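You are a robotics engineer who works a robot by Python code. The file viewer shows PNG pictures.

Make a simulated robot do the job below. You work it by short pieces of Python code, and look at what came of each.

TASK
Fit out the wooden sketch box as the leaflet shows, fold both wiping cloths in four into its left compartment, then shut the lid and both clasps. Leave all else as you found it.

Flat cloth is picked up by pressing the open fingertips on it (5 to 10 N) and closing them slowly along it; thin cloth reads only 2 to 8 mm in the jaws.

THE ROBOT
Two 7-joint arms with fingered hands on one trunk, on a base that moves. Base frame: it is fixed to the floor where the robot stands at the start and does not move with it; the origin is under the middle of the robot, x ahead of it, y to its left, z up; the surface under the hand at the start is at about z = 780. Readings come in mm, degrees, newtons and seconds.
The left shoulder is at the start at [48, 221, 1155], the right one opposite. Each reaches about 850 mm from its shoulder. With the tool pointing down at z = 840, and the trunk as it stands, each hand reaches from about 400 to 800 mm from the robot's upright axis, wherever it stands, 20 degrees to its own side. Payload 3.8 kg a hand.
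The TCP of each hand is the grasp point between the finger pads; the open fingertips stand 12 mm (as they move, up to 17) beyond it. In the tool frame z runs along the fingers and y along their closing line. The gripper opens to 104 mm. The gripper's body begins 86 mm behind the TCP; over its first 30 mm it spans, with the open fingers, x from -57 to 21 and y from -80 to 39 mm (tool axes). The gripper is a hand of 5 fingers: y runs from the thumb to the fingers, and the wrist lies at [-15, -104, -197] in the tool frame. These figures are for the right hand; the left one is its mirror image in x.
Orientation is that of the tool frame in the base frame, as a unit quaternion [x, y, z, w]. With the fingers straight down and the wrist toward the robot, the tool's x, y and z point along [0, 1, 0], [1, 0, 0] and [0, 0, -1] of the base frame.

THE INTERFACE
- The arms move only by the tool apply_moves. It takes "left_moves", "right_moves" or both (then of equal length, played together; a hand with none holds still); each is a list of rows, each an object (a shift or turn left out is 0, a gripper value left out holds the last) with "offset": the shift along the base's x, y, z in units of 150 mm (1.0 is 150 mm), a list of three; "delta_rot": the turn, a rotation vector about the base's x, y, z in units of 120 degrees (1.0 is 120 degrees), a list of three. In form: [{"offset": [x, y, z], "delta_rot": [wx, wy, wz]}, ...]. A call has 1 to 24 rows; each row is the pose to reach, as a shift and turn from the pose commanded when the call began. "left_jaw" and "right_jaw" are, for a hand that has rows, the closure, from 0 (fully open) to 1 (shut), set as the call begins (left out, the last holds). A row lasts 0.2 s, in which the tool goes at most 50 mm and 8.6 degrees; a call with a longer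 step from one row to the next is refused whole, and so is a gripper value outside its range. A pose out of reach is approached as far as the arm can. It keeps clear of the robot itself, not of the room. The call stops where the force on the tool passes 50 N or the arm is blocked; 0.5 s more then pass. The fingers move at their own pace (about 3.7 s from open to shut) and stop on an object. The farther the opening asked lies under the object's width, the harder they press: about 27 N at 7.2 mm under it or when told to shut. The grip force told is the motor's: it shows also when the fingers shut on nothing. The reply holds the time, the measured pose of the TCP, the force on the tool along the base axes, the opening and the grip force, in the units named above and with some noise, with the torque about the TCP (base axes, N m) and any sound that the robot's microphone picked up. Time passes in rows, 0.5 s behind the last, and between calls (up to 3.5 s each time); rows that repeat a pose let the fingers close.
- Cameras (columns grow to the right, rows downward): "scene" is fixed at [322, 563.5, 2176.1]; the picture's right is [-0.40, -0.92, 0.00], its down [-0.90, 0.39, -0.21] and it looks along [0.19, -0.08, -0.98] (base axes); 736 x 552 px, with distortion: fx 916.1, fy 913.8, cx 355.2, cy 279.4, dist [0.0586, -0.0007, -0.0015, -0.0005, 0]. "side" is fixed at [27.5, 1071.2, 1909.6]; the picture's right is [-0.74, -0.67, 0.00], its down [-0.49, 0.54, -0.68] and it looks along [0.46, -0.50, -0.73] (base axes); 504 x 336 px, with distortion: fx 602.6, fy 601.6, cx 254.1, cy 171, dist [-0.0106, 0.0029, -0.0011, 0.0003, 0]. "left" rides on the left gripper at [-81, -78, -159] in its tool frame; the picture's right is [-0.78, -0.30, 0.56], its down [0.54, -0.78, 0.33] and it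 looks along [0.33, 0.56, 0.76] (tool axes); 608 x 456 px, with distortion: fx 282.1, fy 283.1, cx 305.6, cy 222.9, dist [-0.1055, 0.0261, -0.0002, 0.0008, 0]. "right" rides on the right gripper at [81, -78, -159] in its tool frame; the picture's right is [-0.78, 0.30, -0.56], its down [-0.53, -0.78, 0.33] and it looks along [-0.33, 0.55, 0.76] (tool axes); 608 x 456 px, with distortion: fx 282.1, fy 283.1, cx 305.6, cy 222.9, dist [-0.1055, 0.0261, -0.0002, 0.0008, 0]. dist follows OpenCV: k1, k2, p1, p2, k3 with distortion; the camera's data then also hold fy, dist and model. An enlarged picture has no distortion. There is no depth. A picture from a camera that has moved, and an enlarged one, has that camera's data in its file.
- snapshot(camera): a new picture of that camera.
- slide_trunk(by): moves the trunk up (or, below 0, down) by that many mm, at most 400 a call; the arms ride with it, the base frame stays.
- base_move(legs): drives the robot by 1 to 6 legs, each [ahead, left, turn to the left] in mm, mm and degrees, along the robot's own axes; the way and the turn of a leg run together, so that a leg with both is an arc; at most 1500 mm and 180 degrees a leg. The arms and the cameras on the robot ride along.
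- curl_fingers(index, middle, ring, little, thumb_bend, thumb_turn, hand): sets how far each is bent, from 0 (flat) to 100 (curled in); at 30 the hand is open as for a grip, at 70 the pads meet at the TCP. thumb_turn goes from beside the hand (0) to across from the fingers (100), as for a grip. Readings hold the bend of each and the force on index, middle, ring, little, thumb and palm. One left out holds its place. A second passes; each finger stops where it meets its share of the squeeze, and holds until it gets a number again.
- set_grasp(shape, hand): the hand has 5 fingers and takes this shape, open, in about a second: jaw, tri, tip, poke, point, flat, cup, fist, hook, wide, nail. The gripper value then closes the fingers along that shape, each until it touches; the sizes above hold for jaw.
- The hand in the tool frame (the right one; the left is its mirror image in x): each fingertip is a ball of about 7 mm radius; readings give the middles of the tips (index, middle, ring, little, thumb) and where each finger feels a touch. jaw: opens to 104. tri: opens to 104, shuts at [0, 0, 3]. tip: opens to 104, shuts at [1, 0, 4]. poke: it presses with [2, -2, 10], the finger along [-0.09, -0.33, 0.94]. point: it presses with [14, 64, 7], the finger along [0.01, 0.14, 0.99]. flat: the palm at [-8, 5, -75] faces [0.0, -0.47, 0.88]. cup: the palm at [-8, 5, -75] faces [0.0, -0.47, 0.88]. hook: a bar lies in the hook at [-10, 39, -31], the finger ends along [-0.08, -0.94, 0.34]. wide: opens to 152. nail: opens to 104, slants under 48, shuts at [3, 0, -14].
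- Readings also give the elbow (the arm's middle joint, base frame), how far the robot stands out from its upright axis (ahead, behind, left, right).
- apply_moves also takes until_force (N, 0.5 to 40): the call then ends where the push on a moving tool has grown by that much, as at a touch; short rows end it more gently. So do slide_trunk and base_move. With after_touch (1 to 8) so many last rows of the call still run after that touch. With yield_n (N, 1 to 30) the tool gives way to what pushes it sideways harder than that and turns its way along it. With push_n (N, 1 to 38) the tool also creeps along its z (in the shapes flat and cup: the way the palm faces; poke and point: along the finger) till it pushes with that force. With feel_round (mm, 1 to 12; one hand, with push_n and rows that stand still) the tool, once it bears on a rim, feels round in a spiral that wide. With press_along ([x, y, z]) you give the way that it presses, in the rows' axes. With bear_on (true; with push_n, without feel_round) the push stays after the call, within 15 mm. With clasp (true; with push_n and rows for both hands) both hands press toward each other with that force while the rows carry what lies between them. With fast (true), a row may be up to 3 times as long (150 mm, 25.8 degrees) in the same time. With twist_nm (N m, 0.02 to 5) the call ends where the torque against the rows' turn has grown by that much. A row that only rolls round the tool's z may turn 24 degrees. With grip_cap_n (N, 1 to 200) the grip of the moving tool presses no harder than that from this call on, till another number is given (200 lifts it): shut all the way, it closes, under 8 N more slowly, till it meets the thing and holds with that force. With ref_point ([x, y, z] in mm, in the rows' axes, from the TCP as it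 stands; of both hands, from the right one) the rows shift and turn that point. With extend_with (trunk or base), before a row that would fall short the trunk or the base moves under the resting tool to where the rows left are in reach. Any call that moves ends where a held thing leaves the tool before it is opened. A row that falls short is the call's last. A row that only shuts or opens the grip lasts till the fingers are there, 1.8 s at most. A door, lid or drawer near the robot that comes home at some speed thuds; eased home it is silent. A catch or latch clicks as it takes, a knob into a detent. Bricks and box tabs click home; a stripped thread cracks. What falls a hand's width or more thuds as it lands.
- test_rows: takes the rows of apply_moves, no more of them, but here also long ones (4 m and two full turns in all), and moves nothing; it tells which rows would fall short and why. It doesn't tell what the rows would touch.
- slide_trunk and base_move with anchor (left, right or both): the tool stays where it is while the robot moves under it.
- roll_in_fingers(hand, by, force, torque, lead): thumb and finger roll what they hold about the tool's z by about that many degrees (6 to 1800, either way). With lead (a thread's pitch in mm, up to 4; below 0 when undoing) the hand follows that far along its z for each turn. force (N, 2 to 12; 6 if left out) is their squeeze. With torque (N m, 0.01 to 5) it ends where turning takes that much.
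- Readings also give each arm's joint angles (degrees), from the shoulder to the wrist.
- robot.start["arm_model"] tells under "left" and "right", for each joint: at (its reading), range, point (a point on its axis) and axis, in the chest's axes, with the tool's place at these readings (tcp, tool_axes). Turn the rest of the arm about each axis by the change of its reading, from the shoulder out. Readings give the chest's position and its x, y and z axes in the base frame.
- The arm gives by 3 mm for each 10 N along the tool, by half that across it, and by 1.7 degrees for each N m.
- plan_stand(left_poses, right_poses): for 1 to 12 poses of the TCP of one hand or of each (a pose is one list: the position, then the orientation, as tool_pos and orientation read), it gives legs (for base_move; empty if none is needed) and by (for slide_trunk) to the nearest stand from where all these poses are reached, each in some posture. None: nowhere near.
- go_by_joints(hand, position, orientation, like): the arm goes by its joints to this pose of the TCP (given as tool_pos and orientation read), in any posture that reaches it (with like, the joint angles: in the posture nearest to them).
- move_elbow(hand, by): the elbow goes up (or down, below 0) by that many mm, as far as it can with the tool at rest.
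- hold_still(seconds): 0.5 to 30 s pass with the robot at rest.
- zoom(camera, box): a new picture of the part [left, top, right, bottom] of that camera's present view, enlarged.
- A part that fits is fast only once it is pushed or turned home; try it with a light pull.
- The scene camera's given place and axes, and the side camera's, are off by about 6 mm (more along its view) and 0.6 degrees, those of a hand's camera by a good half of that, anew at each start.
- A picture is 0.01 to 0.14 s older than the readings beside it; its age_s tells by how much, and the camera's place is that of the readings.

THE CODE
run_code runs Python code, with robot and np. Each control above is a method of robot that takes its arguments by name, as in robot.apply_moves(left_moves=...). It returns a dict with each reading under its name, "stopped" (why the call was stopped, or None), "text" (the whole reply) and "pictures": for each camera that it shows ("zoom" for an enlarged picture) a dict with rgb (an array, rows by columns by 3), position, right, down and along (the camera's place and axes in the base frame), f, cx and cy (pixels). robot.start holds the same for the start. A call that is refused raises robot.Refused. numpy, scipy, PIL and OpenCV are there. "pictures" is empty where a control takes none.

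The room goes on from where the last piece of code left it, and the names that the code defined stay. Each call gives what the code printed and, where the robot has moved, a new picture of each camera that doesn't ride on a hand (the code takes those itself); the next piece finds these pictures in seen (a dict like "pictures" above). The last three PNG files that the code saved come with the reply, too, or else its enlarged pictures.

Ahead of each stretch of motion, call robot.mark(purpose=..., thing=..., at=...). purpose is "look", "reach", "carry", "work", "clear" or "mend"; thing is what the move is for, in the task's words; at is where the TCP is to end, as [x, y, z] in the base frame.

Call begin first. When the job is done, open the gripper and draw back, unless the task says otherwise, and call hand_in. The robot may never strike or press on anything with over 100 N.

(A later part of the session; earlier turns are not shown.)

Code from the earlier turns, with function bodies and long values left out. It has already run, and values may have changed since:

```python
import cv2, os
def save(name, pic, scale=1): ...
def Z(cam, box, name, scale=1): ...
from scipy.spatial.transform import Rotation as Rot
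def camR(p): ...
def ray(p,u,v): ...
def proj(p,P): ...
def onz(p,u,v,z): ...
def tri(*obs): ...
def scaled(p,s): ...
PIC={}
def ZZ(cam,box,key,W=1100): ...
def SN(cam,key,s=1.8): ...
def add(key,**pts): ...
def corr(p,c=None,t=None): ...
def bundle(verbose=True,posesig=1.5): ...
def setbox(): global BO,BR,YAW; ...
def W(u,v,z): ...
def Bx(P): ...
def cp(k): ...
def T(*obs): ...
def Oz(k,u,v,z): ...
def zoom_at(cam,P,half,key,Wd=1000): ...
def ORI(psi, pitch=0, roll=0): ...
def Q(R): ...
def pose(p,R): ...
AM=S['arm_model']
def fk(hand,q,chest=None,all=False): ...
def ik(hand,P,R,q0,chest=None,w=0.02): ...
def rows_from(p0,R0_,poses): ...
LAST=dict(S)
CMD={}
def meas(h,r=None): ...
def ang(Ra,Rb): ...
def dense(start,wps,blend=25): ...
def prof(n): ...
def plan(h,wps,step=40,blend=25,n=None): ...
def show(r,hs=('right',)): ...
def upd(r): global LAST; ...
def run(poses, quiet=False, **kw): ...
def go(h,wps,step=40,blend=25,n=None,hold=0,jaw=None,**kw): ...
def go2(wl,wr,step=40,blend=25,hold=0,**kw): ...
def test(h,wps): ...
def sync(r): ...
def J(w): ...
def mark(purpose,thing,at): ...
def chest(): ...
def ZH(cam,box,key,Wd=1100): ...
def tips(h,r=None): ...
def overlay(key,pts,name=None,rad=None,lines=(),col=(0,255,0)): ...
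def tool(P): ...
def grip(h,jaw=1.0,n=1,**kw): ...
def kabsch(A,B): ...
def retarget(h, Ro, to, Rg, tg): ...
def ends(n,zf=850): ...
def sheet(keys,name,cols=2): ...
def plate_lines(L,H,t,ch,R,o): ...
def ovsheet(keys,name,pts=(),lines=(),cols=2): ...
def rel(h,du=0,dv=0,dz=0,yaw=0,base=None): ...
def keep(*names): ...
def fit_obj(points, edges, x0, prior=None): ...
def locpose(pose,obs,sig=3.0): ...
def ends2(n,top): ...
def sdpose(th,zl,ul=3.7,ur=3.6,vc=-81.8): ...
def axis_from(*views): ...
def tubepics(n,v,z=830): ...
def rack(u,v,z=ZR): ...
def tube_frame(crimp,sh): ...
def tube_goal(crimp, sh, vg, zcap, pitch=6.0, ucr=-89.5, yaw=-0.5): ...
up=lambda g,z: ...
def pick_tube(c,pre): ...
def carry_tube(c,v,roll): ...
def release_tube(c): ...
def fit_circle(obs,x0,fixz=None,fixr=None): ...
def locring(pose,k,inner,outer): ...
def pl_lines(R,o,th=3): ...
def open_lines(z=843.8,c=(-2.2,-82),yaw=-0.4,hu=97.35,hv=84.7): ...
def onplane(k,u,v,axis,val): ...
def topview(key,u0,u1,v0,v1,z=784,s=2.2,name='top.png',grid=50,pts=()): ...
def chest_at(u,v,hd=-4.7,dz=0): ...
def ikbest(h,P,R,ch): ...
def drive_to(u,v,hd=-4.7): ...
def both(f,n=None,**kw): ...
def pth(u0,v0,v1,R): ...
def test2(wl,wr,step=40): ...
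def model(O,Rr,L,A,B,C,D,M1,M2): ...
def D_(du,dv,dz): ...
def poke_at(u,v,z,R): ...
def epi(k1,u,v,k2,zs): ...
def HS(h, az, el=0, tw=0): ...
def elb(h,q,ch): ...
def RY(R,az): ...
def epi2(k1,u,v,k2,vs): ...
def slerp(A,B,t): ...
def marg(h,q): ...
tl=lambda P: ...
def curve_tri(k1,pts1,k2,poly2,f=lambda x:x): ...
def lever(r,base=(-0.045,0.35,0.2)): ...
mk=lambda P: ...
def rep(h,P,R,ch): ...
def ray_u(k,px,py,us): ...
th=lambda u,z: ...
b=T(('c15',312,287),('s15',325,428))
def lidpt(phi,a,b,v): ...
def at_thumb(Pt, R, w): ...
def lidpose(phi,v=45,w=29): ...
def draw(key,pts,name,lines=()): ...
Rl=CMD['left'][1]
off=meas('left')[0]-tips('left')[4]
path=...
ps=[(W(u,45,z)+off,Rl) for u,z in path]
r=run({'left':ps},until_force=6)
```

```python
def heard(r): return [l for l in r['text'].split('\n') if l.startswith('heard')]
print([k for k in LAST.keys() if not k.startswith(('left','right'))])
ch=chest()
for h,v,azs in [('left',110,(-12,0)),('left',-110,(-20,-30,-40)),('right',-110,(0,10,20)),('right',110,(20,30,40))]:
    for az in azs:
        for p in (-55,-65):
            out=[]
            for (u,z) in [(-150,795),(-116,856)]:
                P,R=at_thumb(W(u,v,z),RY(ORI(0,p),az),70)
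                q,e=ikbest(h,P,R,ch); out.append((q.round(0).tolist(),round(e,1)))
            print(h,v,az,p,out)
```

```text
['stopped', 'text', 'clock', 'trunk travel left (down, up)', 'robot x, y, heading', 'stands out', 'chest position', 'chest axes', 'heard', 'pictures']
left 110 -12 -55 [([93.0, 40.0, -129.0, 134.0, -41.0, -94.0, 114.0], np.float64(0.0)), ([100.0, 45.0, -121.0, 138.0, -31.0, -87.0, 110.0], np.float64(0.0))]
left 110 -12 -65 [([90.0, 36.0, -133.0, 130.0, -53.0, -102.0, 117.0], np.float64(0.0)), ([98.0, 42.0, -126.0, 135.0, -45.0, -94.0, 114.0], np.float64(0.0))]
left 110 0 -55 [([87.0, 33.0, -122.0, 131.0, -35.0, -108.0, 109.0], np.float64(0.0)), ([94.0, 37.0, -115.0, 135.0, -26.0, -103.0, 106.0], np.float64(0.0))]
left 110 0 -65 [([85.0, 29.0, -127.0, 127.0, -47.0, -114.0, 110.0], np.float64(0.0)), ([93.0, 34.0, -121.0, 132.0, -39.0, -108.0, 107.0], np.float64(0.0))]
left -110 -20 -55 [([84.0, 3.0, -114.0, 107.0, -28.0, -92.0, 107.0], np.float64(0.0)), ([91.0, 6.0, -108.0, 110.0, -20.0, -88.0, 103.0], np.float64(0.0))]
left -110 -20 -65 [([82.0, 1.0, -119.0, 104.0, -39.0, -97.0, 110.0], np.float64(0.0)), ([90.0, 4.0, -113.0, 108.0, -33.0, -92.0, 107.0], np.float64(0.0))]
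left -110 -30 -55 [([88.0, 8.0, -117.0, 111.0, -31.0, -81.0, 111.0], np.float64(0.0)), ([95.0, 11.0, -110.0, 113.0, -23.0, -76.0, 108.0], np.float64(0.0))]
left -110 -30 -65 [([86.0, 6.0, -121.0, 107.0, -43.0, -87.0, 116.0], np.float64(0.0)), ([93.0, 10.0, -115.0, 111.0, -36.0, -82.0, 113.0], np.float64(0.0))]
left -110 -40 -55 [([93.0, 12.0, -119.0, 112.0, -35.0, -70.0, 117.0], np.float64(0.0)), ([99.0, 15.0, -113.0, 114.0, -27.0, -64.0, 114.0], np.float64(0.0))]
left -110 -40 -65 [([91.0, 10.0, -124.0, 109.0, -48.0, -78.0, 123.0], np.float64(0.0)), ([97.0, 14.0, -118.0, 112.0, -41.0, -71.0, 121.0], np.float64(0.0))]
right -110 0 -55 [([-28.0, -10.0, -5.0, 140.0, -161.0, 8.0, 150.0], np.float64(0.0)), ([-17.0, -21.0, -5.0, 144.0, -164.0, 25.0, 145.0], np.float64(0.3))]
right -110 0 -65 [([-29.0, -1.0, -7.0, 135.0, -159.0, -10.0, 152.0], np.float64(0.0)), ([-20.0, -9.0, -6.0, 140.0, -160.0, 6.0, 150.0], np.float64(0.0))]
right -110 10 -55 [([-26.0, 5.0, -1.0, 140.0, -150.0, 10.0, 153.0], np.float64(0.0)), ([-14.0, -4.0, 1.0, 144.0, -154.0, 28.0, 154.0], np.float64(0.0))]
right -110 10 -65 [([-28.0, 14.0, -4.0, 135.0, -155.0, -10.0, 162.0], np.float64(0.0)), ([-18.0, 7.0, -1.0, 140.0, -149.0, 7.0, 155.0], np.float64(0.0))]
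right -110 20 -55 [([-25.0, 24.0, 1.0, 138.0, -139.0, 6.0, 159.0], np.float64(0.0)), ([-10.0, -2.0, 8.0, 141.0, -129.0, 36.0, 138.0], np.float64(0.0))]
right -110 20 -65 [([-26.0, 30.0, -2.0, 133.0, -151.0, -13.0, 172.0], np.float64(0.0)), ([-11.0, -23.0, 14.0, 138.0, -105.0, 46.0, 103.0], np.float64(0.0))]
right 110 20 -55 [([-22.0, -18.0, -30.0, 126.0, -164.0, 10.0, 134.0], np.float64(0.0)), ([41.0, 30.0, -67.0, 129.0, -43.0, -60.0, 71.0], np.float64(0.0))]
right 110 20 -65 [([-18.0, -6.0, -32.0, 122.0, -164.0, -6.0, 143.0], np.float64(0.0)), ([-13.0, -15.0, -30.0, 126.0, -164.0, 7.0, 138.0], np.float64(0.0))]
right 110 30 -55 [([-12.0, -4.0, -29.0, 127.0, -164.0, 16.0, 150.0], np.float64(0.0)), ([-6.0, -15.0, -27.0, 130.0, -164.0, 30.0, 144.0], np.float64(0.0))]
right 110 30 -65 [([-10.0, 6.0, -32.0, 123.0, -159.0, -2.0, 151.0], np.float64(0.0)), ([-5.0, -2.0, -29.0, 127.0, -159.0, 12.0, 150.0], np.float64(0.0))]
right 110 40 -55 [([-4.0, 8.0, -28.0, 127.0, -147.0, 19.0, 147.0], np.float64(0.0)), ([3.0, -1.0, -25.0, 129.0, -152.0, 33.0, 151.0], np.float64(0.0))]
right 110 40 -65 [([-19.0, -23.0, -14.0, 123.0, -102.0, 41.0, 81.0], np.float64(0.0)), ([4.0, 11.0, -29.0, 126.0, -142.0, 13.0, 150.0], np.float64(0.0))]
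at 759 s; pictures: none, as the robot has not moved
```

```python
def clasp_pt(th,v,hu,hz,r=35.5,d=9.0):
    t=np.radians(th); return W(hu-r*np.cos(t)-d*np.sin(t),v,hz+r*np.sin(t)-d*np.cos(t))
for az,p in [(10,-58),(15,-55),(5,-52),(10,-66)]:
    Rr=RY(ORI(0,p),az)
    wr=[(W(-165,-135,885),slerp(CMD['right'][1],Rr,0.6)),at_thumb(W(-175,-109,797),Rr,85),at_thumb(W(-146,-109,795),Rr,85),at_thumb(clasp_pt(30,-109,-109,823),Rr,85),at_thumb(clasp_pt(90,-109,-109,823),Rr,85)]
    print(az,p); test('right',wr)
    q=np.array(LAST['right_joint angles'])
    for P,R in wr:
        q,e=ik('right',P,R,q,chest()); print('  ',q.round(0),round(e,1))
```

```text
10 -58
right hand would fall short: row 1, 2, 3, 4, 5, 6, 7, 8, 9, 10, 11, 12 (row 1: joint 4, 7 at its end (1 is at the shoulder); short by 4.0 mm and 2.0 degrees; another posture of the arm reaches the last pose; with extend_with the robot looks for a place from which the rows are in reach)
right fingertips at the last pose, as now bent (base frame): [[421.0, 172.0, 920.0], [423.0, 155.0, 920.0], [358.0, 133.0, 927.0], [354.0, 122.0, 929.0], [397.0, 162.0, 882.0]]
   [  -2.  -21.   27.  144. -126.   72.  126.] 54.6
   [ -31.  -23.    4.  142. -101.   30.   90.] 0.0
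   [ -24.  -23.    6.  139. -108.   30.   97.] 0.0
   [ -22.  -23.    4.  144. -121.   32.  110.] 0.7
   [ -13.  -23.    4.  144. -135.   35.  123.] 0.0
15 -55
right hand would fall short: row 1, 2, 3, 4, 5, 6, 7, 8, 9, 10, 11 (row 1: joint 4, 7 at its end (1 is at the shoulder); short by 5.0 mm and 2.0 degrees; another posture of the arm reaches the last pose; with extend_with the robot looks for a place from which the rows are in reach)
right fingertips at the last pose, as now bent (base frame): [[423.0, 176.0, 918.0], [426.0, 159.0, 918.0], [364.0, 132.0, 928.0], [361.0, 120.0, 931.0], [399.0, 163.0, 881.0]]
   [   2.  -18.   28.  144. -128.   78.  132.] 49.6
   [ -28.  -23.    8.  143. -109.   38.  101.] 0.0
   [ -20.  -23.    9.  139. -115.   38.  105.] 0.0
   [ -18.  -23.    8.  144. -124.   41.  116.] 1.6
   [  -9.  -23.    8.  144. -135.   45.  125.] 0.0
5 -52
right hand would fall short: row 1, 2, 3, 4, 5, 6, 7, 8, 9, 10, 11 (row 1: joint 4, 7 at its end (1 is at the shoulder); short by 5.0 mm and 2.0 degrees; the last pose is in reach with the trunk moved by 50.0 mm; with extend_with the robot looks for a place from which the rows are in reach)
right fingertips at the last pose, as now bent (base frame): [[428.0, 169.0, 915.0], [428.0, 152.0, 915.0], [363.0, 136.0, 929.0], [358.0, 125.0, 932.0], [400.0, 161.0, 880.0]]
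   [   1.  -17.   24.  144. -135.   74.  136.] 63.0
   [ -31.  -17.   -2.  144. -129.   19.  117.] 4.5
   [ -24.  -22.    0.  141. -135.   25.  120.] 0.0
   [ -21.  -23.   -1.  144. -143.   28.  127.] 9.8
   [ -12.  -23.   -1.  144. -157.   35.  139.] 5.8
10 -66
right hand would fall short: row 1, 2, 3, 4, 5, 6, 7, 8, 9, 10, 11, 12, 13 (row 1: joint 4, 7 at its end (1 is at the shoulder); short by 4.0 mm and 2.0 degrees; another posture of the arm reaches the last pose; with extend_with the robot looks for a place from which the rows are in reach)
right fingertips at the last pose, as now bent (base frame): [[413.0, 171.0, 924.0], [414.0, 155.0, 924.0], [349.0, 132.0, 922.0], [344.0, 121.0, 924.0], [394.0, 162.0, 884.0]]
   [ -10.  -23.   25.  144. -117.   62.  117.] 48.8
   [-33. -23.   6. 138. -75.  33.  67.] 0.0
   [-26. -20.   6. 135. -79.  29.  72.] 0.0
   [-25. -19.   4. 141. -93.  26.  86.] 0.0
   [ -17.  -23.    5.  141. -110.   30.  100.] 0.0
at 759 s; pictures: scene, side
```

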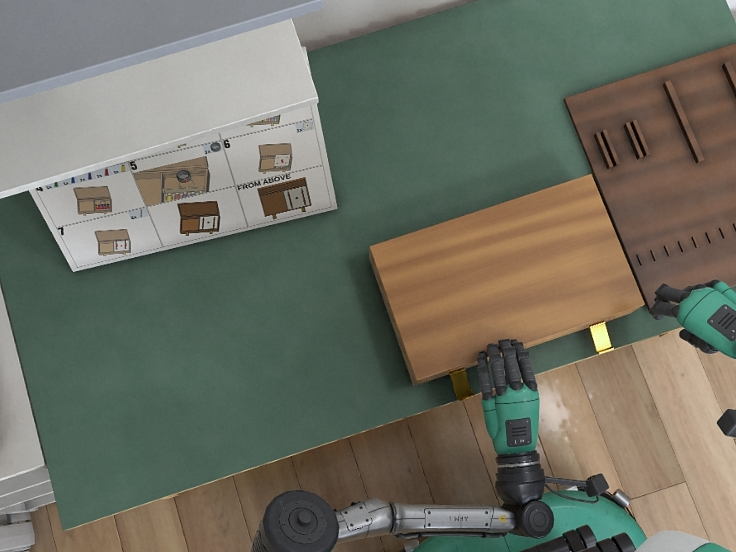

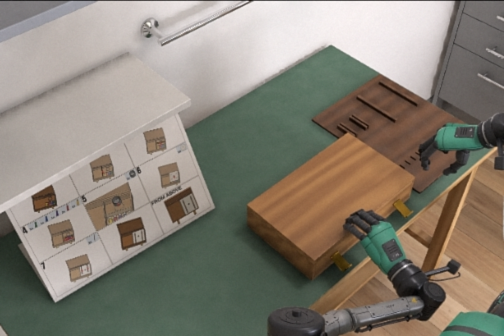

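```python
def chain(h,q,ch):
    A=AM[h]; pts=[np.array(p,float) for p in A['point']]; axs=[np.array(a,float) for a in A['axis']]
    Rr=np.eye(3); t=np.zeros(3); out=[]
    for i in range(7):
        p=Rr@pts[i]+t; a=Rr@axs[i]; out.append(p)
        Ri=Rot.from_rotvec(a/np.linalg.norm(a)*np.radians(q[i]-A['at'][i])).as_matrix()
        Rr=Ri@Rr; t=Ri@(t-p)+p
    return out
print(ch)
```

```text
(array([ -35.1,  363.4, 1081.8]), array([[ 1. ,  0.1,  0.2],
       [-0.1,  1. , -0. ],
       [-0.2,  0. ,  1. ]]))
at 759 s; pictures: none, as the robot has not moved
```

```python
def segd(A,B,C,D):
    t=np.linspace(0,1,25)[:,None]; X=A+(B-A)*t; Y=C+(D-C)*t
    return np.linalg.norm(X[:,None]-Y[None],axis=2).min()
def parts(h,q):
    P,R,pts=fk(h,q,ch,True); sg=1 if h=='right' else -1
    wr=P+R@np.array([-15*sg,-104,-197]); cam=P+R@np.array([81*sg,-78,-159])
    return {'fore':(pts[3],wr,45),'hand':(wr,P+R@np.array([-15*sg,35,-70]),42),'fing':(P+R@np.array([-15*sg,35,-70]),P+R@np.array([-15*sg,45,0]),30),'cam':(cam,cam+1e-3,28),'upper':(pts[1],pts[3],50)}
def clear(ql,qr):
    a=parts('left',ql); b=parts('right',qr)
    return min((round(segd(x[0],x[1],y[0],y[1])-x[2]-y[2]),k,l) for k,x in a.items() for l,y in b.items())
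qls=[]
for v,az in ((110,-12),(-110,-22)):
    qls.append([ik('left',*at_thumb(W(u,v,z),RY(ORI(0,-60),az),85),np.array(LAST['left_joint angles']),ch)[0] for u,z in [(-170,795),(-116,858)]])
rg=np.array(AM['right']['range'])
def scan(P,R,seeds):
    res=[]
    for s in seeds:
        q,e=ik('right',P,R,np.array(s,float),ch,w=0.002)
        if e<1.5:
            el=Bx(fk('right',q,ch,True)[2][3]); res.append((q.round(0).tolist(),el.round(0).tolist(),min(clear(x,q) for x in qls[0]),min(clear(x,q) for x in qls[1])))
    return res
seeds=[[20,0,10,120,-150,80,150],[25,25,20,120,-130,85,170],[40,45,40,115,-120,80,170],[40,35,-50,115,15,-80,60],[60,40,50,110,-10,-70,-20],[100,25,95,100,-50,-70,-80]]
for (u,v,psi,p) in [(30,-10,0,-25),(30,-90,0,-25),(30,-90,-25,-25),(30,-10,30,-10),(30,-70,30,-10)]:
    print(u,v,psi,p)
    for x in scan(W(u,v,868),ORI(psi,p),seeds): print('   ',x)
```

```text
30 -10 0 -25
    ([56.0, 30.0, -50.0, 113.0, 2.0, -78.0, 56.0], [-316.0, -285.0, 890.0], (-6, 'hand', 'cam'), (-59, 'hand', 'fore'))
    ([30.0, -11.0, -17.0, 113.0, -21.0, -71.0, 12.0], [-403.0, -97.0, 807.0], (-6, 'hand', 'cam'), (-82, 'hand', 'fore'))
30 -90 0 -25
    ([50.0, 43.0, -42.0, 118.0, 10.0, -71.0, 53.0], [-353.0, -343.0, 904.0], (71, 'hand', 'cam'), (-52, 'hand', 'hand'))
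    ([28.0, -6.0, -6.0, 118.0, -10.0, -71.0, 3.0], [-407.0, -126.0, 800.0], (71, 'hand', 'cam'), (-67, 'cam', 'fore'))
30 -90 -25 -25
    ([51.0, 33.0, -43.0, 115.0, -3.0, -89.0, 72.0], [-334.0, -300.0, 883.0], (55, 'fing', 'cam'), (-53, 'hand', 'fore'))
    ([29.0, -14.0, -10.0, 115.0, -33.0, -74.0, 28.0], [-408.0, -87.0, 808.0], (55, 'fing', 'cam'), (-71, 'hand', 'fore'))
30 -10 30 -10
    ([46.0, 2.0, -15.0, 103.0, -164.0, 88.0, 171.0], [-328.0, -164.0, 843.0], (48, 'hand', 'cam'), (-54, 'hand', 'fore'))
    ([46.0, 4.0, -16.0, 103.0, -163.0, 87.0, 172.0], [-327.0, -170.0, 844.0], (48, 'hand', 'cam'), (-53, 'hand', 'fore'))
    ([46.0, 4.0, -16.0, 103.0, -163.0, 87.0, 172.0], [-327.0, -170.0, 844.0], (48, 'hand', 'cam'), (-53, 'hand', 'fore'))
    ([63.0, 32.0, -45.0, 103.0, 40.0, -73.0, 18.0], [-296.0, -296.0, 923.0], (48, 'hand', 'cam'), (-24, 'hand', 'fore'))
    ([44.0, -9.0, -7.0, 103.0, 7.0, -90.0, -19.0], [-339.0, -111.0, 840.0], (48, 'hand', 'cam'), (-63, 'cam', 'upper'))
30 -70 30 -10
    ([44.0, -0.0, -3.0, 105.0, -164.0, 91.0, 159.0], [-337.0, -157.0, 836.0], (104, 'hand', 'cam'), (-47, 'cam', 'upper'))
    ([46.0, 13.0, -13.0, 105.0, -153.0, 86.0, 171.0], [-332.0, -221.0, 847.0], (104, 'hand', 'cam'), (-12, 'hand', 'fore'))
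    ([46.0, 15.0, -14.0, 105.0, -152.0, 86.0, 172.0], [-332.0, -227.0, 849.0], (104, 'hand', 'cam'), (-11, 'hand', 'fore'))
    ([60.0, 40.0, -39.0, 105.0, 46.0, -71.0, 12.0], [-321.0, -332.0, 927.0], (104, 'hand', 'cam'), (-3, 'hand', 'cam'))
    ([43.0, -4.0, -1.0, 105.0, 13.0, -92.0, -24.0], [-338.0, -138.0, 836.0], (104, 'hand', 'cam'), (-65, 'cam', 'upper'))
at 759 s; pictures: none, as the robot has not moved
```

```python
def at_fing(Pf,R,w): return (Pf-R@np.array([0,(w+15.5)/2,4]),R)
def seq(h,poses,c,q0):
    q=np.array(q0,float); out=[]
    for i in range(len(poses)-1):
        for t in np.linspace(0,1,6)[1:]:
            P=poses[i][0]+(poses[i+1][0]-poses[i][0])*t; R=slerp(poses[i][1],poses[i+1][1],t)
            q,e=ik(h,P,R,q,c)
        out.append((q.round(0).tolist(),round(float(e),1)))
    return out
for (bu,bv,dz) in [(-690,0,0),(-680,60,0),(-587.6,60.6,120),(-720,0,0)]:
    c=chest_at(bu,bv,-3.8,dz); print(bu,bv,dz,Bx(c[0]))
    sh=D_(bu+587.6,bv-60.6,dz)
    Rr=RY(ORI(0,-58),12); Rl=RY(ORI(0,-58),-12)
    pr=[(CMD['right'][0]+sh,CMD['right'][1]),at_thumb(W(-175,-109,797),Rr,85),at_thumb(W(-146,-109,795),Rr,85),at_thumb(W(-118,-109,858),Rr,85),at_fing(W(-60,-50,868),Rr,60)]
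    pl=[(CMD['left'][0]+sh,CMD['left'][1]),at_fing(W(-60,50,868),Rl,60),at_thumb(W(-175,110,797),Rl,85),at_thumb(W(-116,110,858),Rl,85)]
    for x in seq('right',pr,c,LAST['right_joint angles']): print('  R',x)
    for x in seq('left',pl,c,LAST['left_joint angles']): print('  L',x)
```

```text
-690 0 0 [-653.7   -2.1 1081.8]
  R ([-7.0, -4.0, -9.0, 127.0, -159.0, 13.0, 153.0], 0.0)
  R ([-1.0, -4.0, -8.0, 122.0, -159.0, 14.0, 154.0], 0.0)
  R ([8.0, -10.0, -6.0, 124.0, -163.0, 27.0, 155.0], 0.0)
  R ([6.0, -13.0, -10.0, 112.0, -164.0, 13.0, 151.0], 0.0)
  L ([97.0, 38.0, -122.0, 111.0, -36.0, -73.0, 124.0], 0.0)
  L ([98.0, 52.0, -128.0, 126.0, -45.0, -77.0, 123.0], 0.0)
  L ([107.0, 52.0, -123.0, 123.0, -34.0, -67.0, 121.0], 0.0)
-680 60 0 [-643.7   57.9 1081.8]
  R ([-10.0, 3.0, -0.0, 129.0, -137.0, 15.0, 141.0], 0.0)
  R ([-4.0, 2.0, 0.0, 124.0, -138.0, 16.0, 142.0], 0.0)
  R ([7.0, -6.0, 4.0, 127.0, -147.0, 31.0, 146.0], 0.0)
  R ([4.0, -7.0, -4.0, 116.0, -147.0, 16.0, 142.0], 0.0)
  L ([94.0, 29.0, -118.0, 108.0, -32.0, -78.0, 120.0], 0.0)
  L ([95.0, 40.0, -124.0, 124.0, -39.0, -85.0, 118.0], 0.0)
  L ([103.0, 42.0, -118.0, 121.0, -29.0, -74.0, 116.0], 0.0)
-587.6 60.6 120 [-551.3   58.5 1201.8]
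  R ([-25.0, -23.0, 13.0, 119.0, -72.0, 38.0, 60.0], 0.0)
  R ([-20.0, -21.0, 12.0, 116.0, -74.0, 35.0, 62.0], 0.0)
  R ([-17.0, -14.0, 7.0, 125.0, -92.0, 25.0, 85.0], 0.0)
  R ([-14.0, -23.0, 6.0, 111.0, -77.0, 29.0, 59.0], 0.0)
  L ([79.0, 22.0, -128.0, 103.0, -44.0, -92.0, 126.0], 0.0)
  L ([78.0, 30.0, -136.0, 115.0, -52.0, -101.0, 124.0], 0.0)
  L ([89.0, 35.0, -131.0, 120.0, -45.0, -92.0, 123.0], 0.0)
-720 0 0 [-683.7   -2.1 1081.8]
  R ([-1.0, -3.0, -8.0, 122.0, -162.0, 14.0, 158.0], 0.0)
  R ([5.0, -3.0, -8.0, 116.0, -162.0, 14.0, 158.0], 0.0)
  R ([14.0, -9.0, -5.0, 118.0, -164.0, 26.0, 157.0], 0.0)
  R ([12.0, -13.0, -9.0, 106.0, -164.0, 13.0, 152.0], 0.0)
  L ([97.0, 36.0, -120.0, 105.0, -35.0, -69.0, 126.0], 0.0)
  L ([99.0, 50.0, -126.0, 121.0, -43.0, -73.0, 125.0], 0.0)
  L ([107.0, 49.0, -121.0, 117.0, -33.0, -63.0, 123.0], 0.0)
at 759 s; pictures: none, as the robot has not moved
```

```python
mark('reach','clasps of the sketch box',W(-125,-109,840))
r=robot.base_move(legs=[[-92,0,0]],anchor='both'); sync(r); show(r,('left','right')); print(r['heard'])
b=np.array(r['robot x, y, heading']); print(Bx(np.array([b[0],b[1],0])),b)
print(np.array([Bx(t) for t in tips('left')]))
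_=SN('left','l28',1.8); _=SN('right','r28',1.8); keep('l28.png','r28.png')
```

```text
left box [-113.1   42.3  859.8] err [0. 0. 0.] [0. 0. 0.] F [-1.   0.5  0.2] T [-0.02, 0.02, -0.03] w 31.2 g 0.0 ff [0.1, 0.0, 0.0, 0.0, 0.0, 0.1] q [94.4, 28.9, -115.9, 115.3, -28.9, -82.7, 113.9]
right box [-149.7 -181.   915.3] err [0. 0. 0.] [0. 0. 0.] F [-0.1 -0.3 -0.3] T [0.03, -0.03, 0.02] w 32.0 g 0.2 ff [0.0, 0.1, 0.0, 0.0, 0.0, 0.0] q [35.8, 21.2, 6.7, 124.8, -142.4, 100.7, 170.2]
t 761.5 stopped None []
Traceback (most recent call last):
  File "code380", line 2, in <module>
    r=robot.base_move(legs=[[-92,0,0]],anchor='both'); sync(r); show(r,('left','right')); print(r['heard'])
                                                                                                ~^^^^^^^^^
KeyError: 'heard'
at 762 s; pictures: scene, side
```

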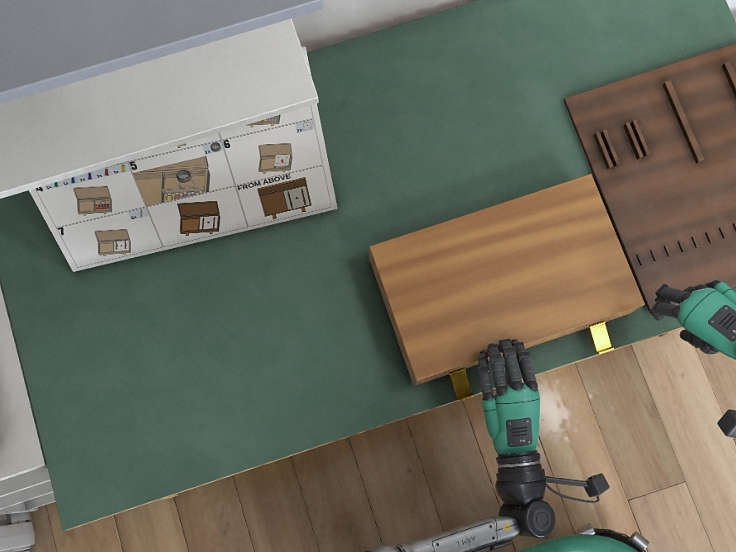

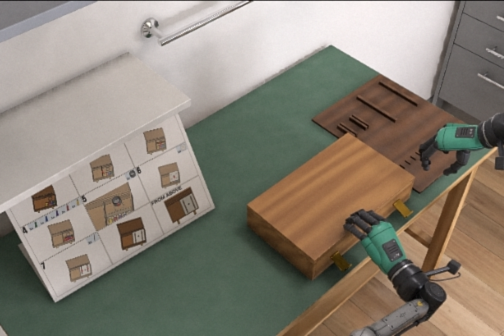

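```python
Rr=RY(ORI(0,-60),10); Rh=RY(ORI(0,-58),-24)
wr=[(W(-166,-140,882),slerp(CMD['right'][1],Rr,0.55)),at_thumb(W(-176,-109,797),Rr,85)]
HL=at_fing(W(-84,12,878),Rh,58)
wl=[(0.5*(CMD['left'][0]+HL[0])+D_(0,0,6),slerp(CMD['left'][1],Rh,0.5)),HL]
print(Bx(HL[0]),Bx(HL[0]+Rh@np.array([0,-36.7,3])))
test2(wl,wr,20)
```

```text
[-104.9   21.3  849. ] [-120.3   28.2  816.2]
dist [230. 225. 219. 212. 206. 200. 194. 188. 182. 176. 169. 162. 155. 149. 142. 138. 136.]
every row is in reach
left fingertips at the last pose, as now bent (base frame): [[416.0, 278.0, 865.0], [425.0, 292.0, 866.0], [430.0, 308.0, 868.0], [429.0, 325.0, 876.0], [398.0, 294.0, 828.0]]
right fingertips at the last pose, as now bent (base frame): [[361.0, 177.0, 860.0], [362.0, 160.0, 860.0], [298.0, 138.0, 865.0], [293.0, 127.0, 867.0], [338.0, 167.0, 821.0]]
at 762 s; pictures: scene, side
```

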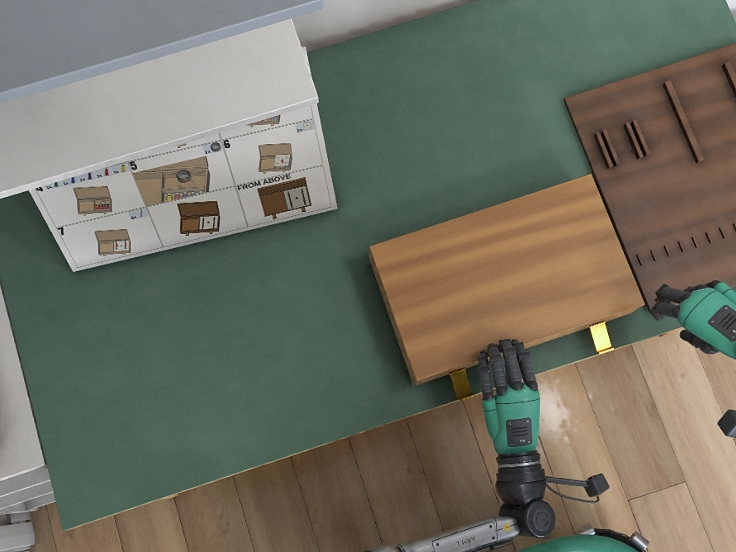

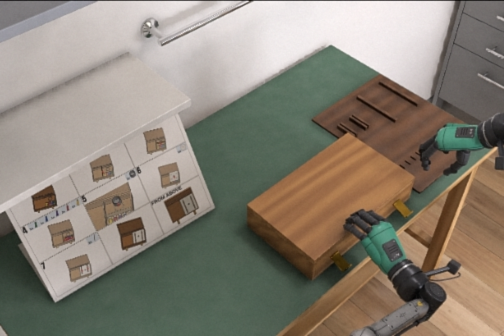

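```python
mark('reach','right clasp of the sketch box',wr[-1][0])
r=go2(wl,wr,step=20,left_jaw=J(58),right_jaw=J(85),grip_cap_n=200); print(r.get('heard'))
print(np.array([Bx(t) for t in tips('left')])); print(np.array([Bx(t) for t in tips('right')]))
_=SN('left','l29',1.8); _=SN('right','r29',1.8); _=zoom_at('side',W(-130,-90,830),40,'s29'); keep('l29.png','r29.png','s29.png')
```

```text
left box [-105.    21.5  848.5] err [-0.1  0.2 -0.5] [ 0.3 -0.   0.1] F [-1.2  0.5  0.5] T [0.01, 0.06, 0.03] w 56.2 g 0.0 ff [0.0, 0.0, 0.1, 0.1, 0.1, 0.0] q [95.3, 30.9, -118.5, 111.1, -37.9, -68.1, 121.6]
right box [-154.8 -105.2  842. ] err [-0.8  0.  -0.1] [-0.1  0.   0.1] F [-0.2 -0.6  0.1] T [0.01, 0.02, 0.08] w 84.2 g 0.1 ff [0.1, 0.1, 0.0, 0.1, 0.0, 0.0] q [-11.2, 3.2, -1.5, 129.2, -139.1, 9.8, 142.5]
t 765.3 stopped None []
None
[[ -86.8    6.3  877.5]
 [ -80.1   22.4  876.5]
 [ -76.3   39.3  878.7]
 [ -78.5   54.9  888.4]
 [-120.5   29.   816.3]]
[[-128.2  -91.4  882.6]
 [-125.  -109.2  882.7]
 [-201.8 -138.1  863.7]
 [-205.1 -150.5  865.8]
 [-177.  -108.9  796.5]]
at 765 s; pictures: scene, side, l29.png, r29.png, s29.png
```

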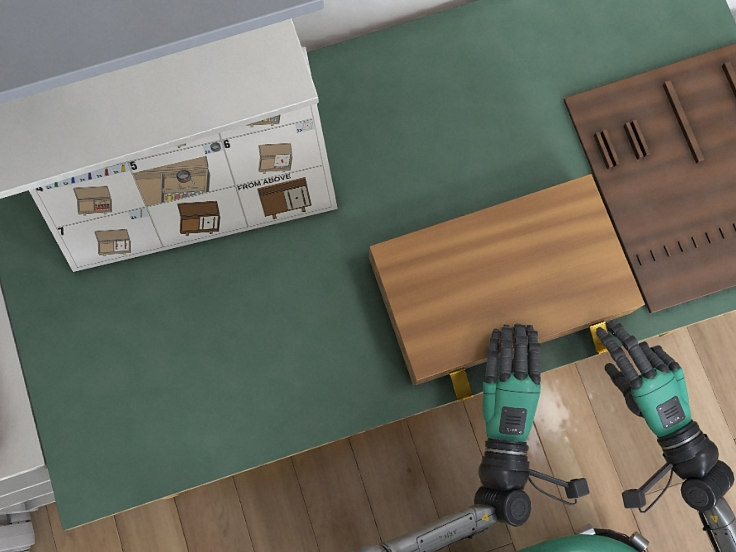

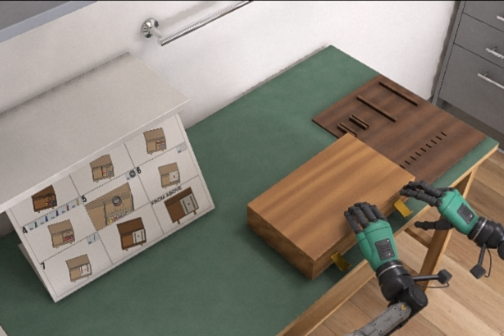

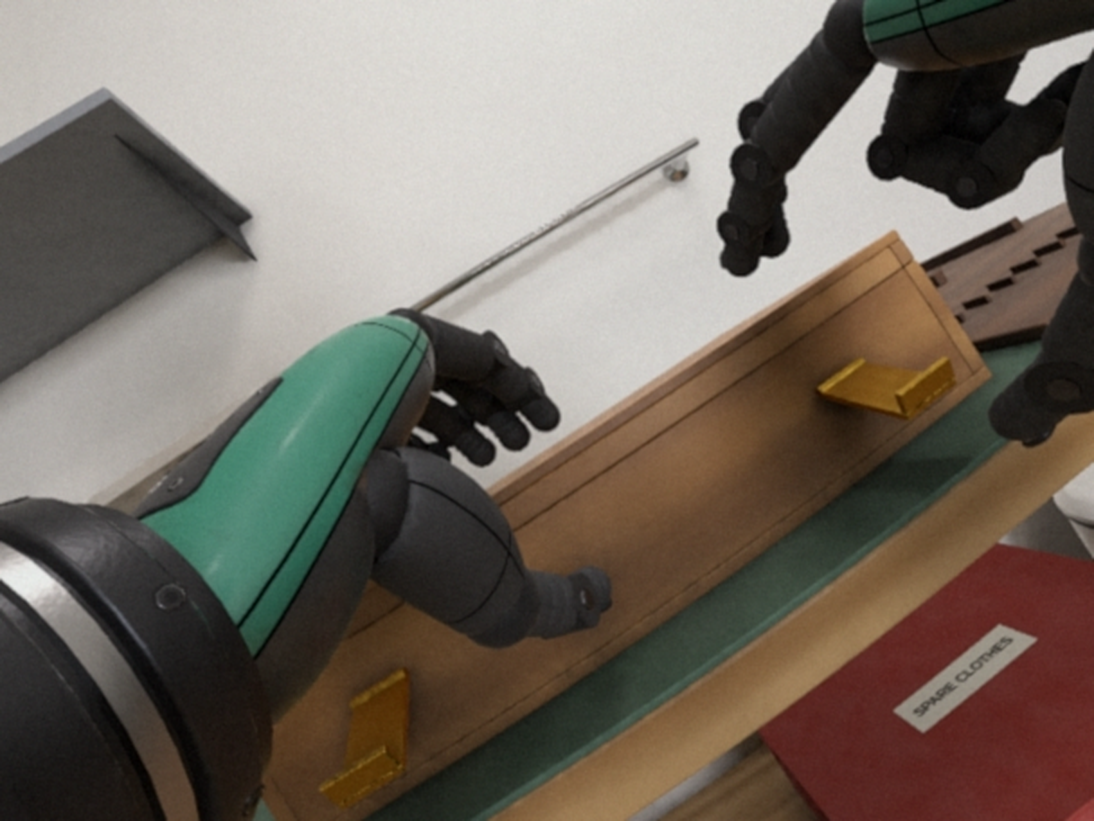

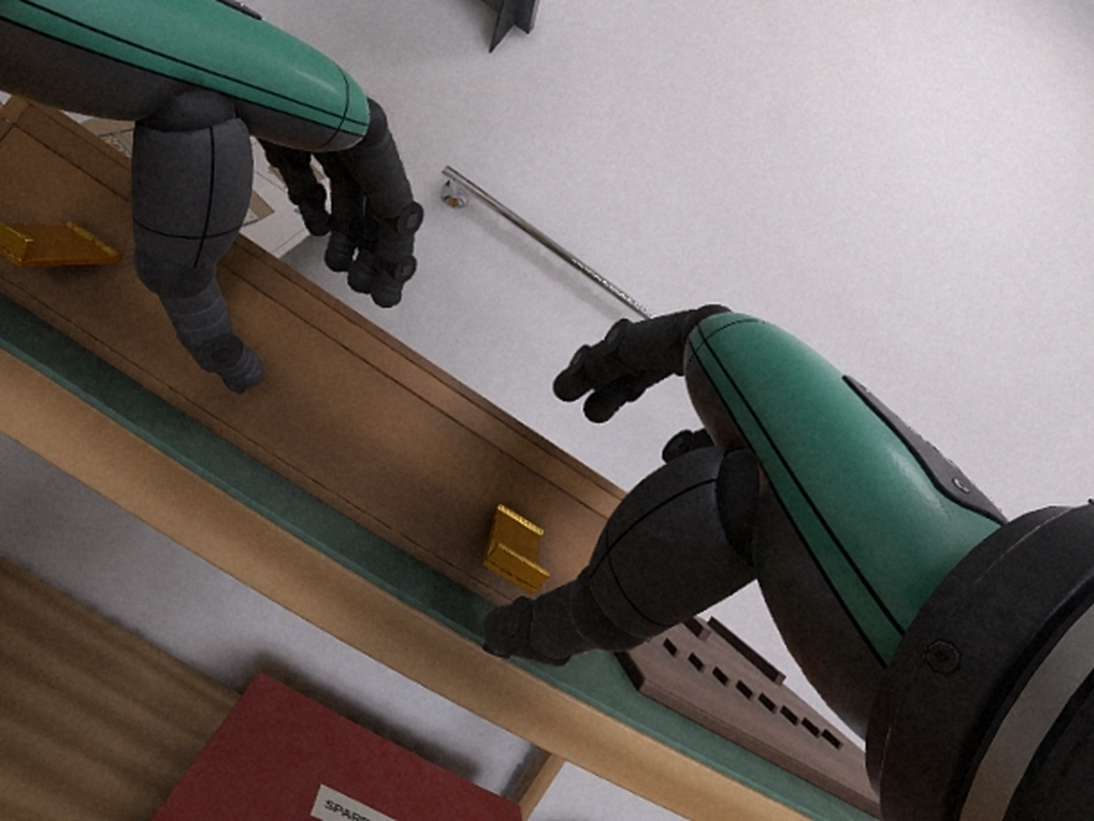

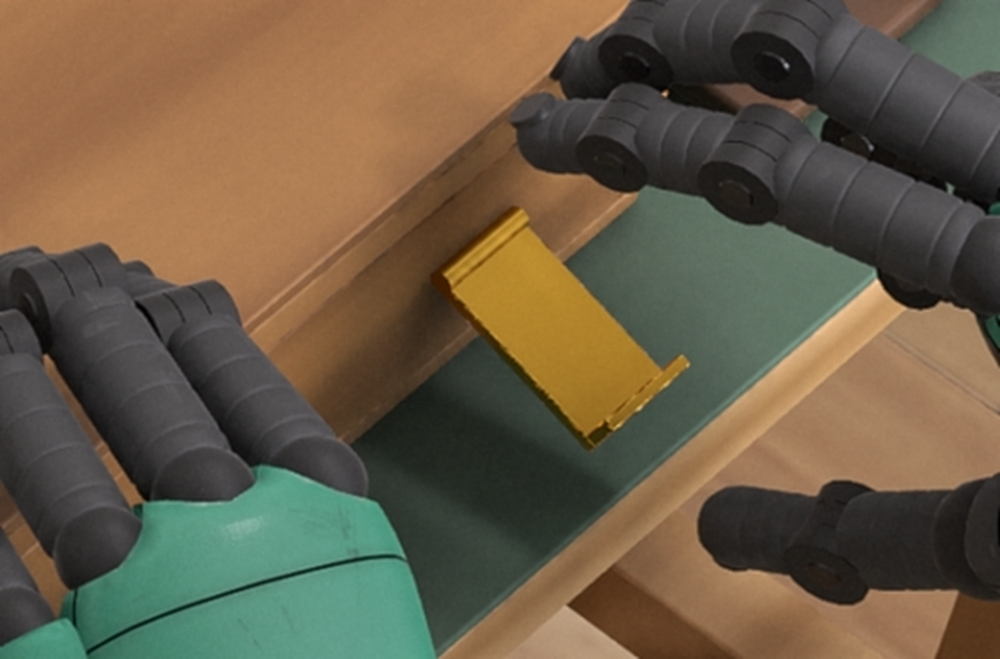

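```python
_=zoom_at('scene',W(-150,-109,810),36,'c29')
_=ZH('left',[440,170,608,290],'l29_z',1000)
print('thumb',T(('l29',1013,417),('s29',728,515)),Bx(tips('right')[4]))
print('end bottom L',T(('l29',907,420),('s29',591,450)))
print('hinge L',T(('l29',823,391),('s29',442,281)))
print('index',T(('l29',740,258),('s29',545,143)),Bx(tips('right')[0]))
keep('c29.png','l29_z.png')
```

```text
thumb (array([-173.7, -103.3,  801.7]), [2.9, 2.9]) [-177.  -108.9  796.5]
end bottom L (array([-150.1,  -90.5,  810.6]), [2.6, 2.6])
hinge L (array([-111.2,  -92.7,  825. ]), [1.9, 1.9])
index (array([-127.7,  -85.5,  885. ]), [1.7, 1.7]) [-128.2  -91.4  882.6]
at 765 s; pictures: c29.png, l29_z.png
```

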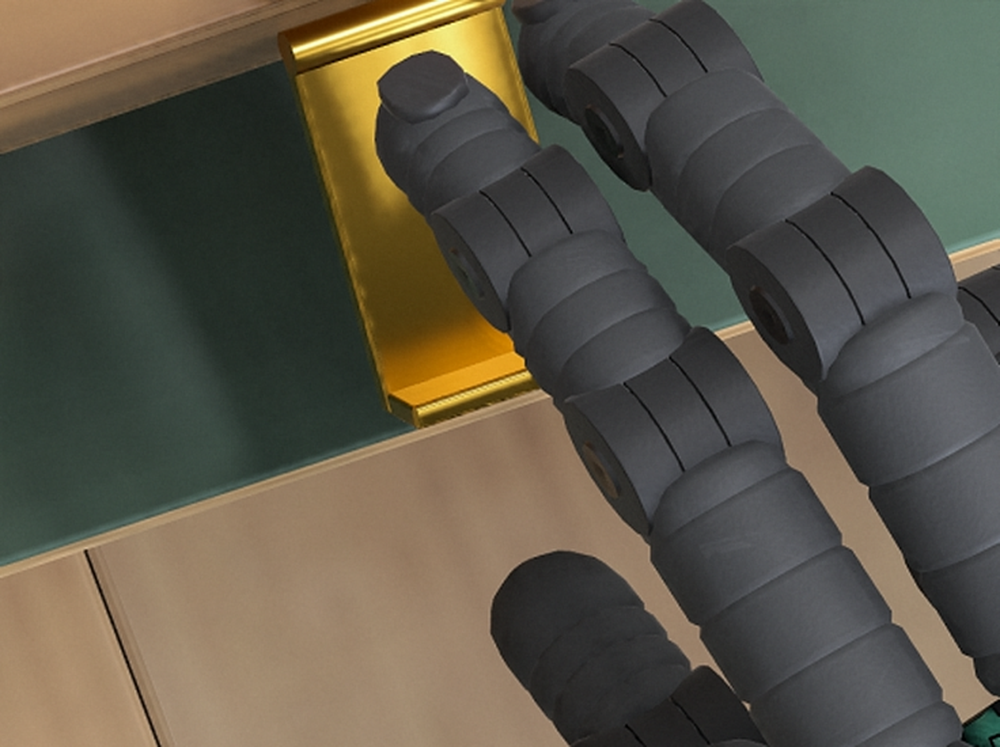

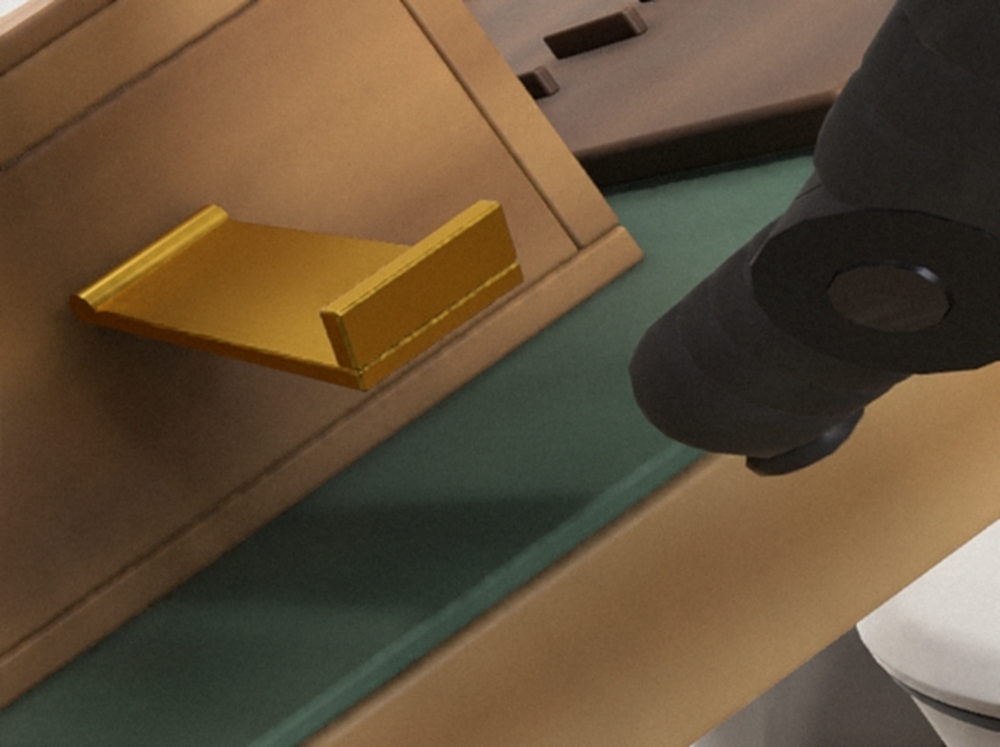

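```python
print(T(('c29',560,620),('s29',728,515)))
P,R=CMD['left']
mark('work','lid of the sketch box: hold it down',P+D_(0,0,-12))
ps=[(P+D_(0,0,-d),R) for d in (3,6,7,7,7,7,7,7)]
r=run({'left':ps},push_n=16,press_along=[0,0,-1],bear_on=True); print(r.get('heard'))
print(np.array([Bx(t) for t in tips('left')])); print(r['text'][:300])
```

```text
(array([-175.2, -107.2,  801.6]), [0.7, 0.7])
left box [-105.8   21.5  835. ] err [0. 0. 0.] [0. 0. 0.] F [-1.1  1.3 18.8] T [-0.11, -0.33, -0.02] w 60.1 g 0.1 ff [8.0, 8.0, 2.2, 0.0, 0.1, 0.1] q [92.2, 29.9, -118.7, 108.3, -42.2, -69.1, 123.4]
t 767.4 stopped None []
None
[[ -87.3    6.9  866.6]
 [ -81.2   21.2  866.1]
 [ -77.9   39.6  866.4]
 [ -80.6   55.4  875.4]
 [-120.3   28.7  802.3]]
clock: 767.4
left_tool_pos: [405.9, 290.0, 835.0]
left_orientation: [0.746, 0.442, 0.258, 0.426]
left_wrist_force: [-1.1, 1.3, 18.8]
left_mean force: [-2.36, 2.03, 15.16]
left_still pressing with: 16
left_ft_torque: [-0.11, -0.33, -0.02]
left_width: 60.1
left_gripper_force: 0.1
left_shape: jaw
left_
at 767 s; pictures: scene, side
```

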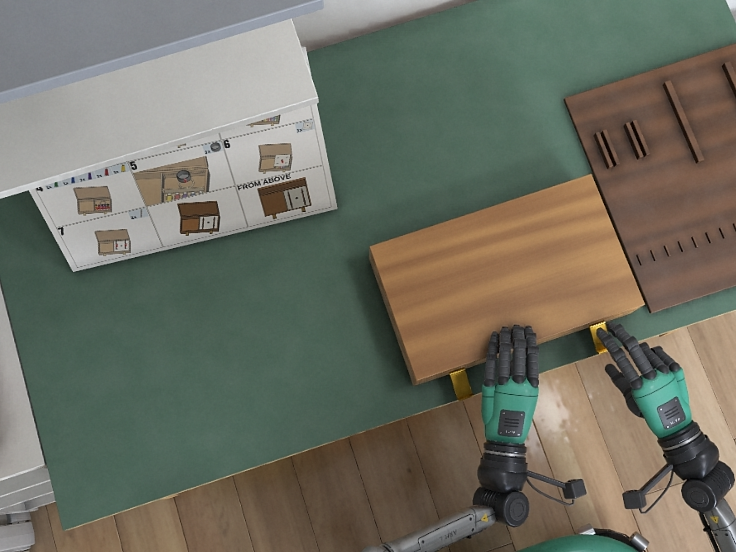

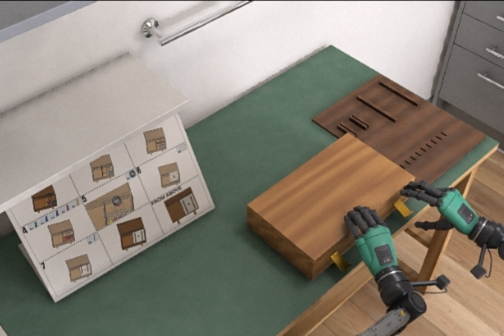

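```python
offR=meas('right')[0]-tips('right')[4]; Rr=CMD['right'][1]
hu,hz,vv=-112.3,821.5,-109.5
pts=[W(u,vv,z) for u,z in [(-169,795),(-161,794.5),(-153,794.5),(-147,796)]]+[clasp_pt(t,vv,hu,hz) for t in (-17,-7,3,13,23,33,43,52,60,67,73,78)]
mark('work','right clasp of the sketch box: swing it up and press it home',clasp_pt(92,vv,hu,hz)+offR)
r=run({'right':[(p+offR,Rr) for p in pts]},until_force=12); print(r.get('heard'), r['left_wrist_force'])
print(Bx(tips('right')[4]))
_=ZH('left',[400,110,608,270],'l30_z',1000); _=zoom_at('side',W(-120,-100,845),34,'s30'); keep('l30_z.png','s30.png')
```

```text
right box [-106.7 -105.5  900.4] err [-0.3  0.3  0.5] [-0.1  0.   0.1] F [-0.7 -0.7 -0.1] T [0.0, 0.01, 0.11] w 84.2 g 0.1 ff [0.0, 0.0, 0.0, 0.0, 0.4, 0.1] q [2.8, -2.0, 0.7, 128.4, -152.8, 23.7, 154.1]
t 772.5 stopped None []
None [0.7, 0.4, 15.5]
[-128.8 -109.2  856. ]
at 773 s; pictures: scene, side, l30_z.png, s30.png
```

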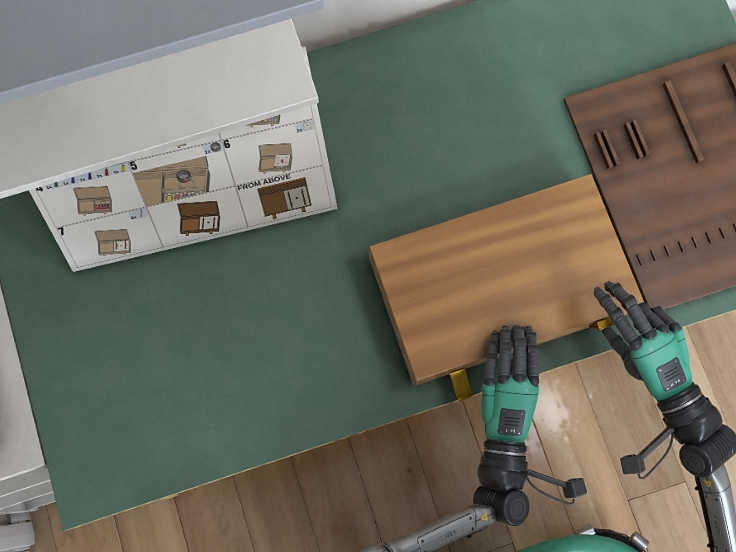

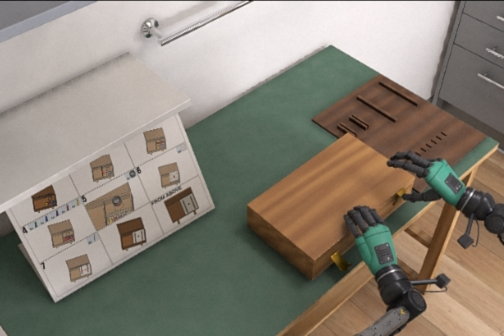

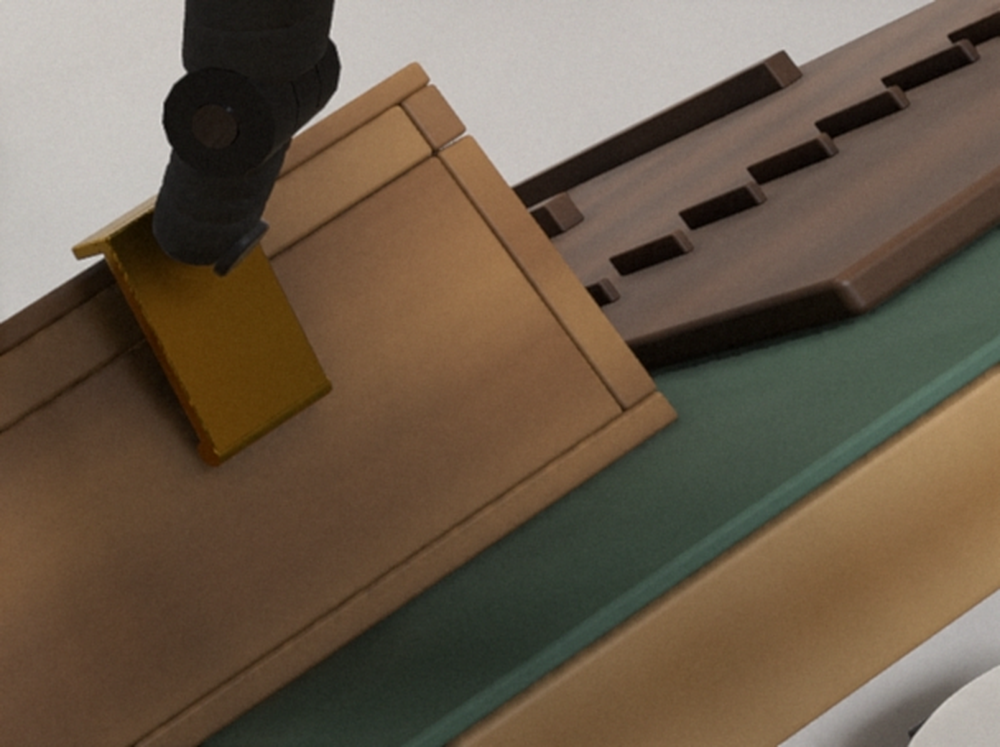

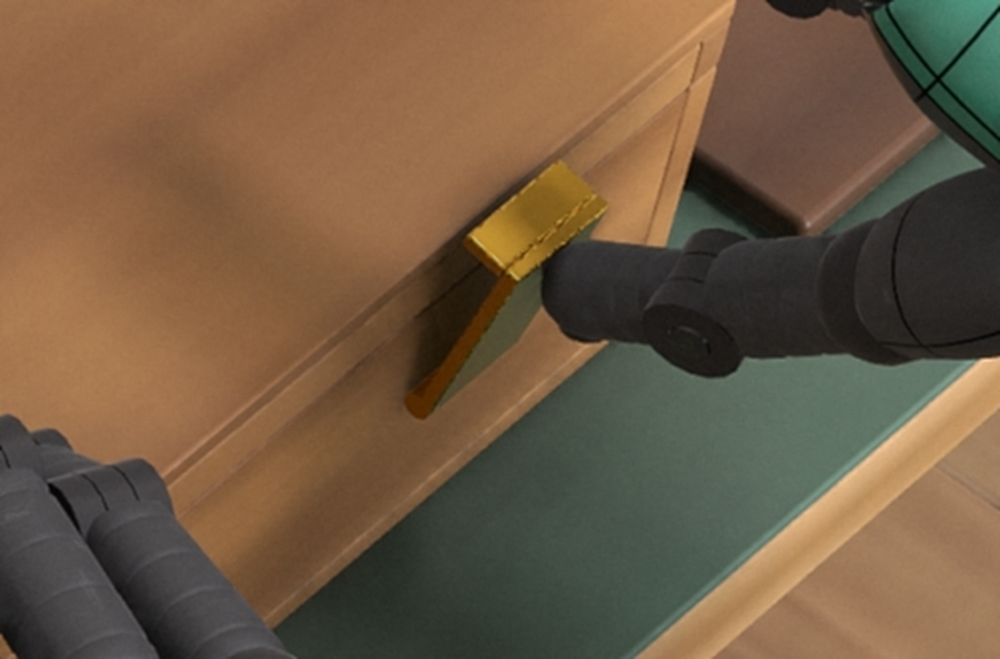

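```python
pts=[W(-128.8+d,vv,855.5-0.05*d) for d in np.arange(1.5,15.1,1.5)]
r=run({'right':[(p+offR,Rr) for p in pts]},until_force=18); print(r.get('heard'), r['left_wrist_force'])
print(Bx(tips('right')[4]))
_=ZH('left',[400,110,608,270],'l31_z',1000); _=zoom_at('side',W(-120,-100,845),34,'s31'); keep('l31_z.png','s31.png')
```

```text
right box [ -96.3 -105.8  903. ] err [-4.6  0.4  2.7] [-0.1  0.7  0.1] F [-10.8   0.6   2. ] T [0.07, 0.52, 0.04] w 84.6 g 0.1 ff [0.0, 0.0, 0.0, 0.0, 10.3, 0.0] q [5.6, -3.3, 1.2, 126.7, -153.4, 25.8, 153.9]
t 775.0 stopped None []
None [1.7, 0.1, 15.7]
[-122.  -109.7  855.4]
at 775 s; pictures: scene, side, l31_z.png, s31.png
```

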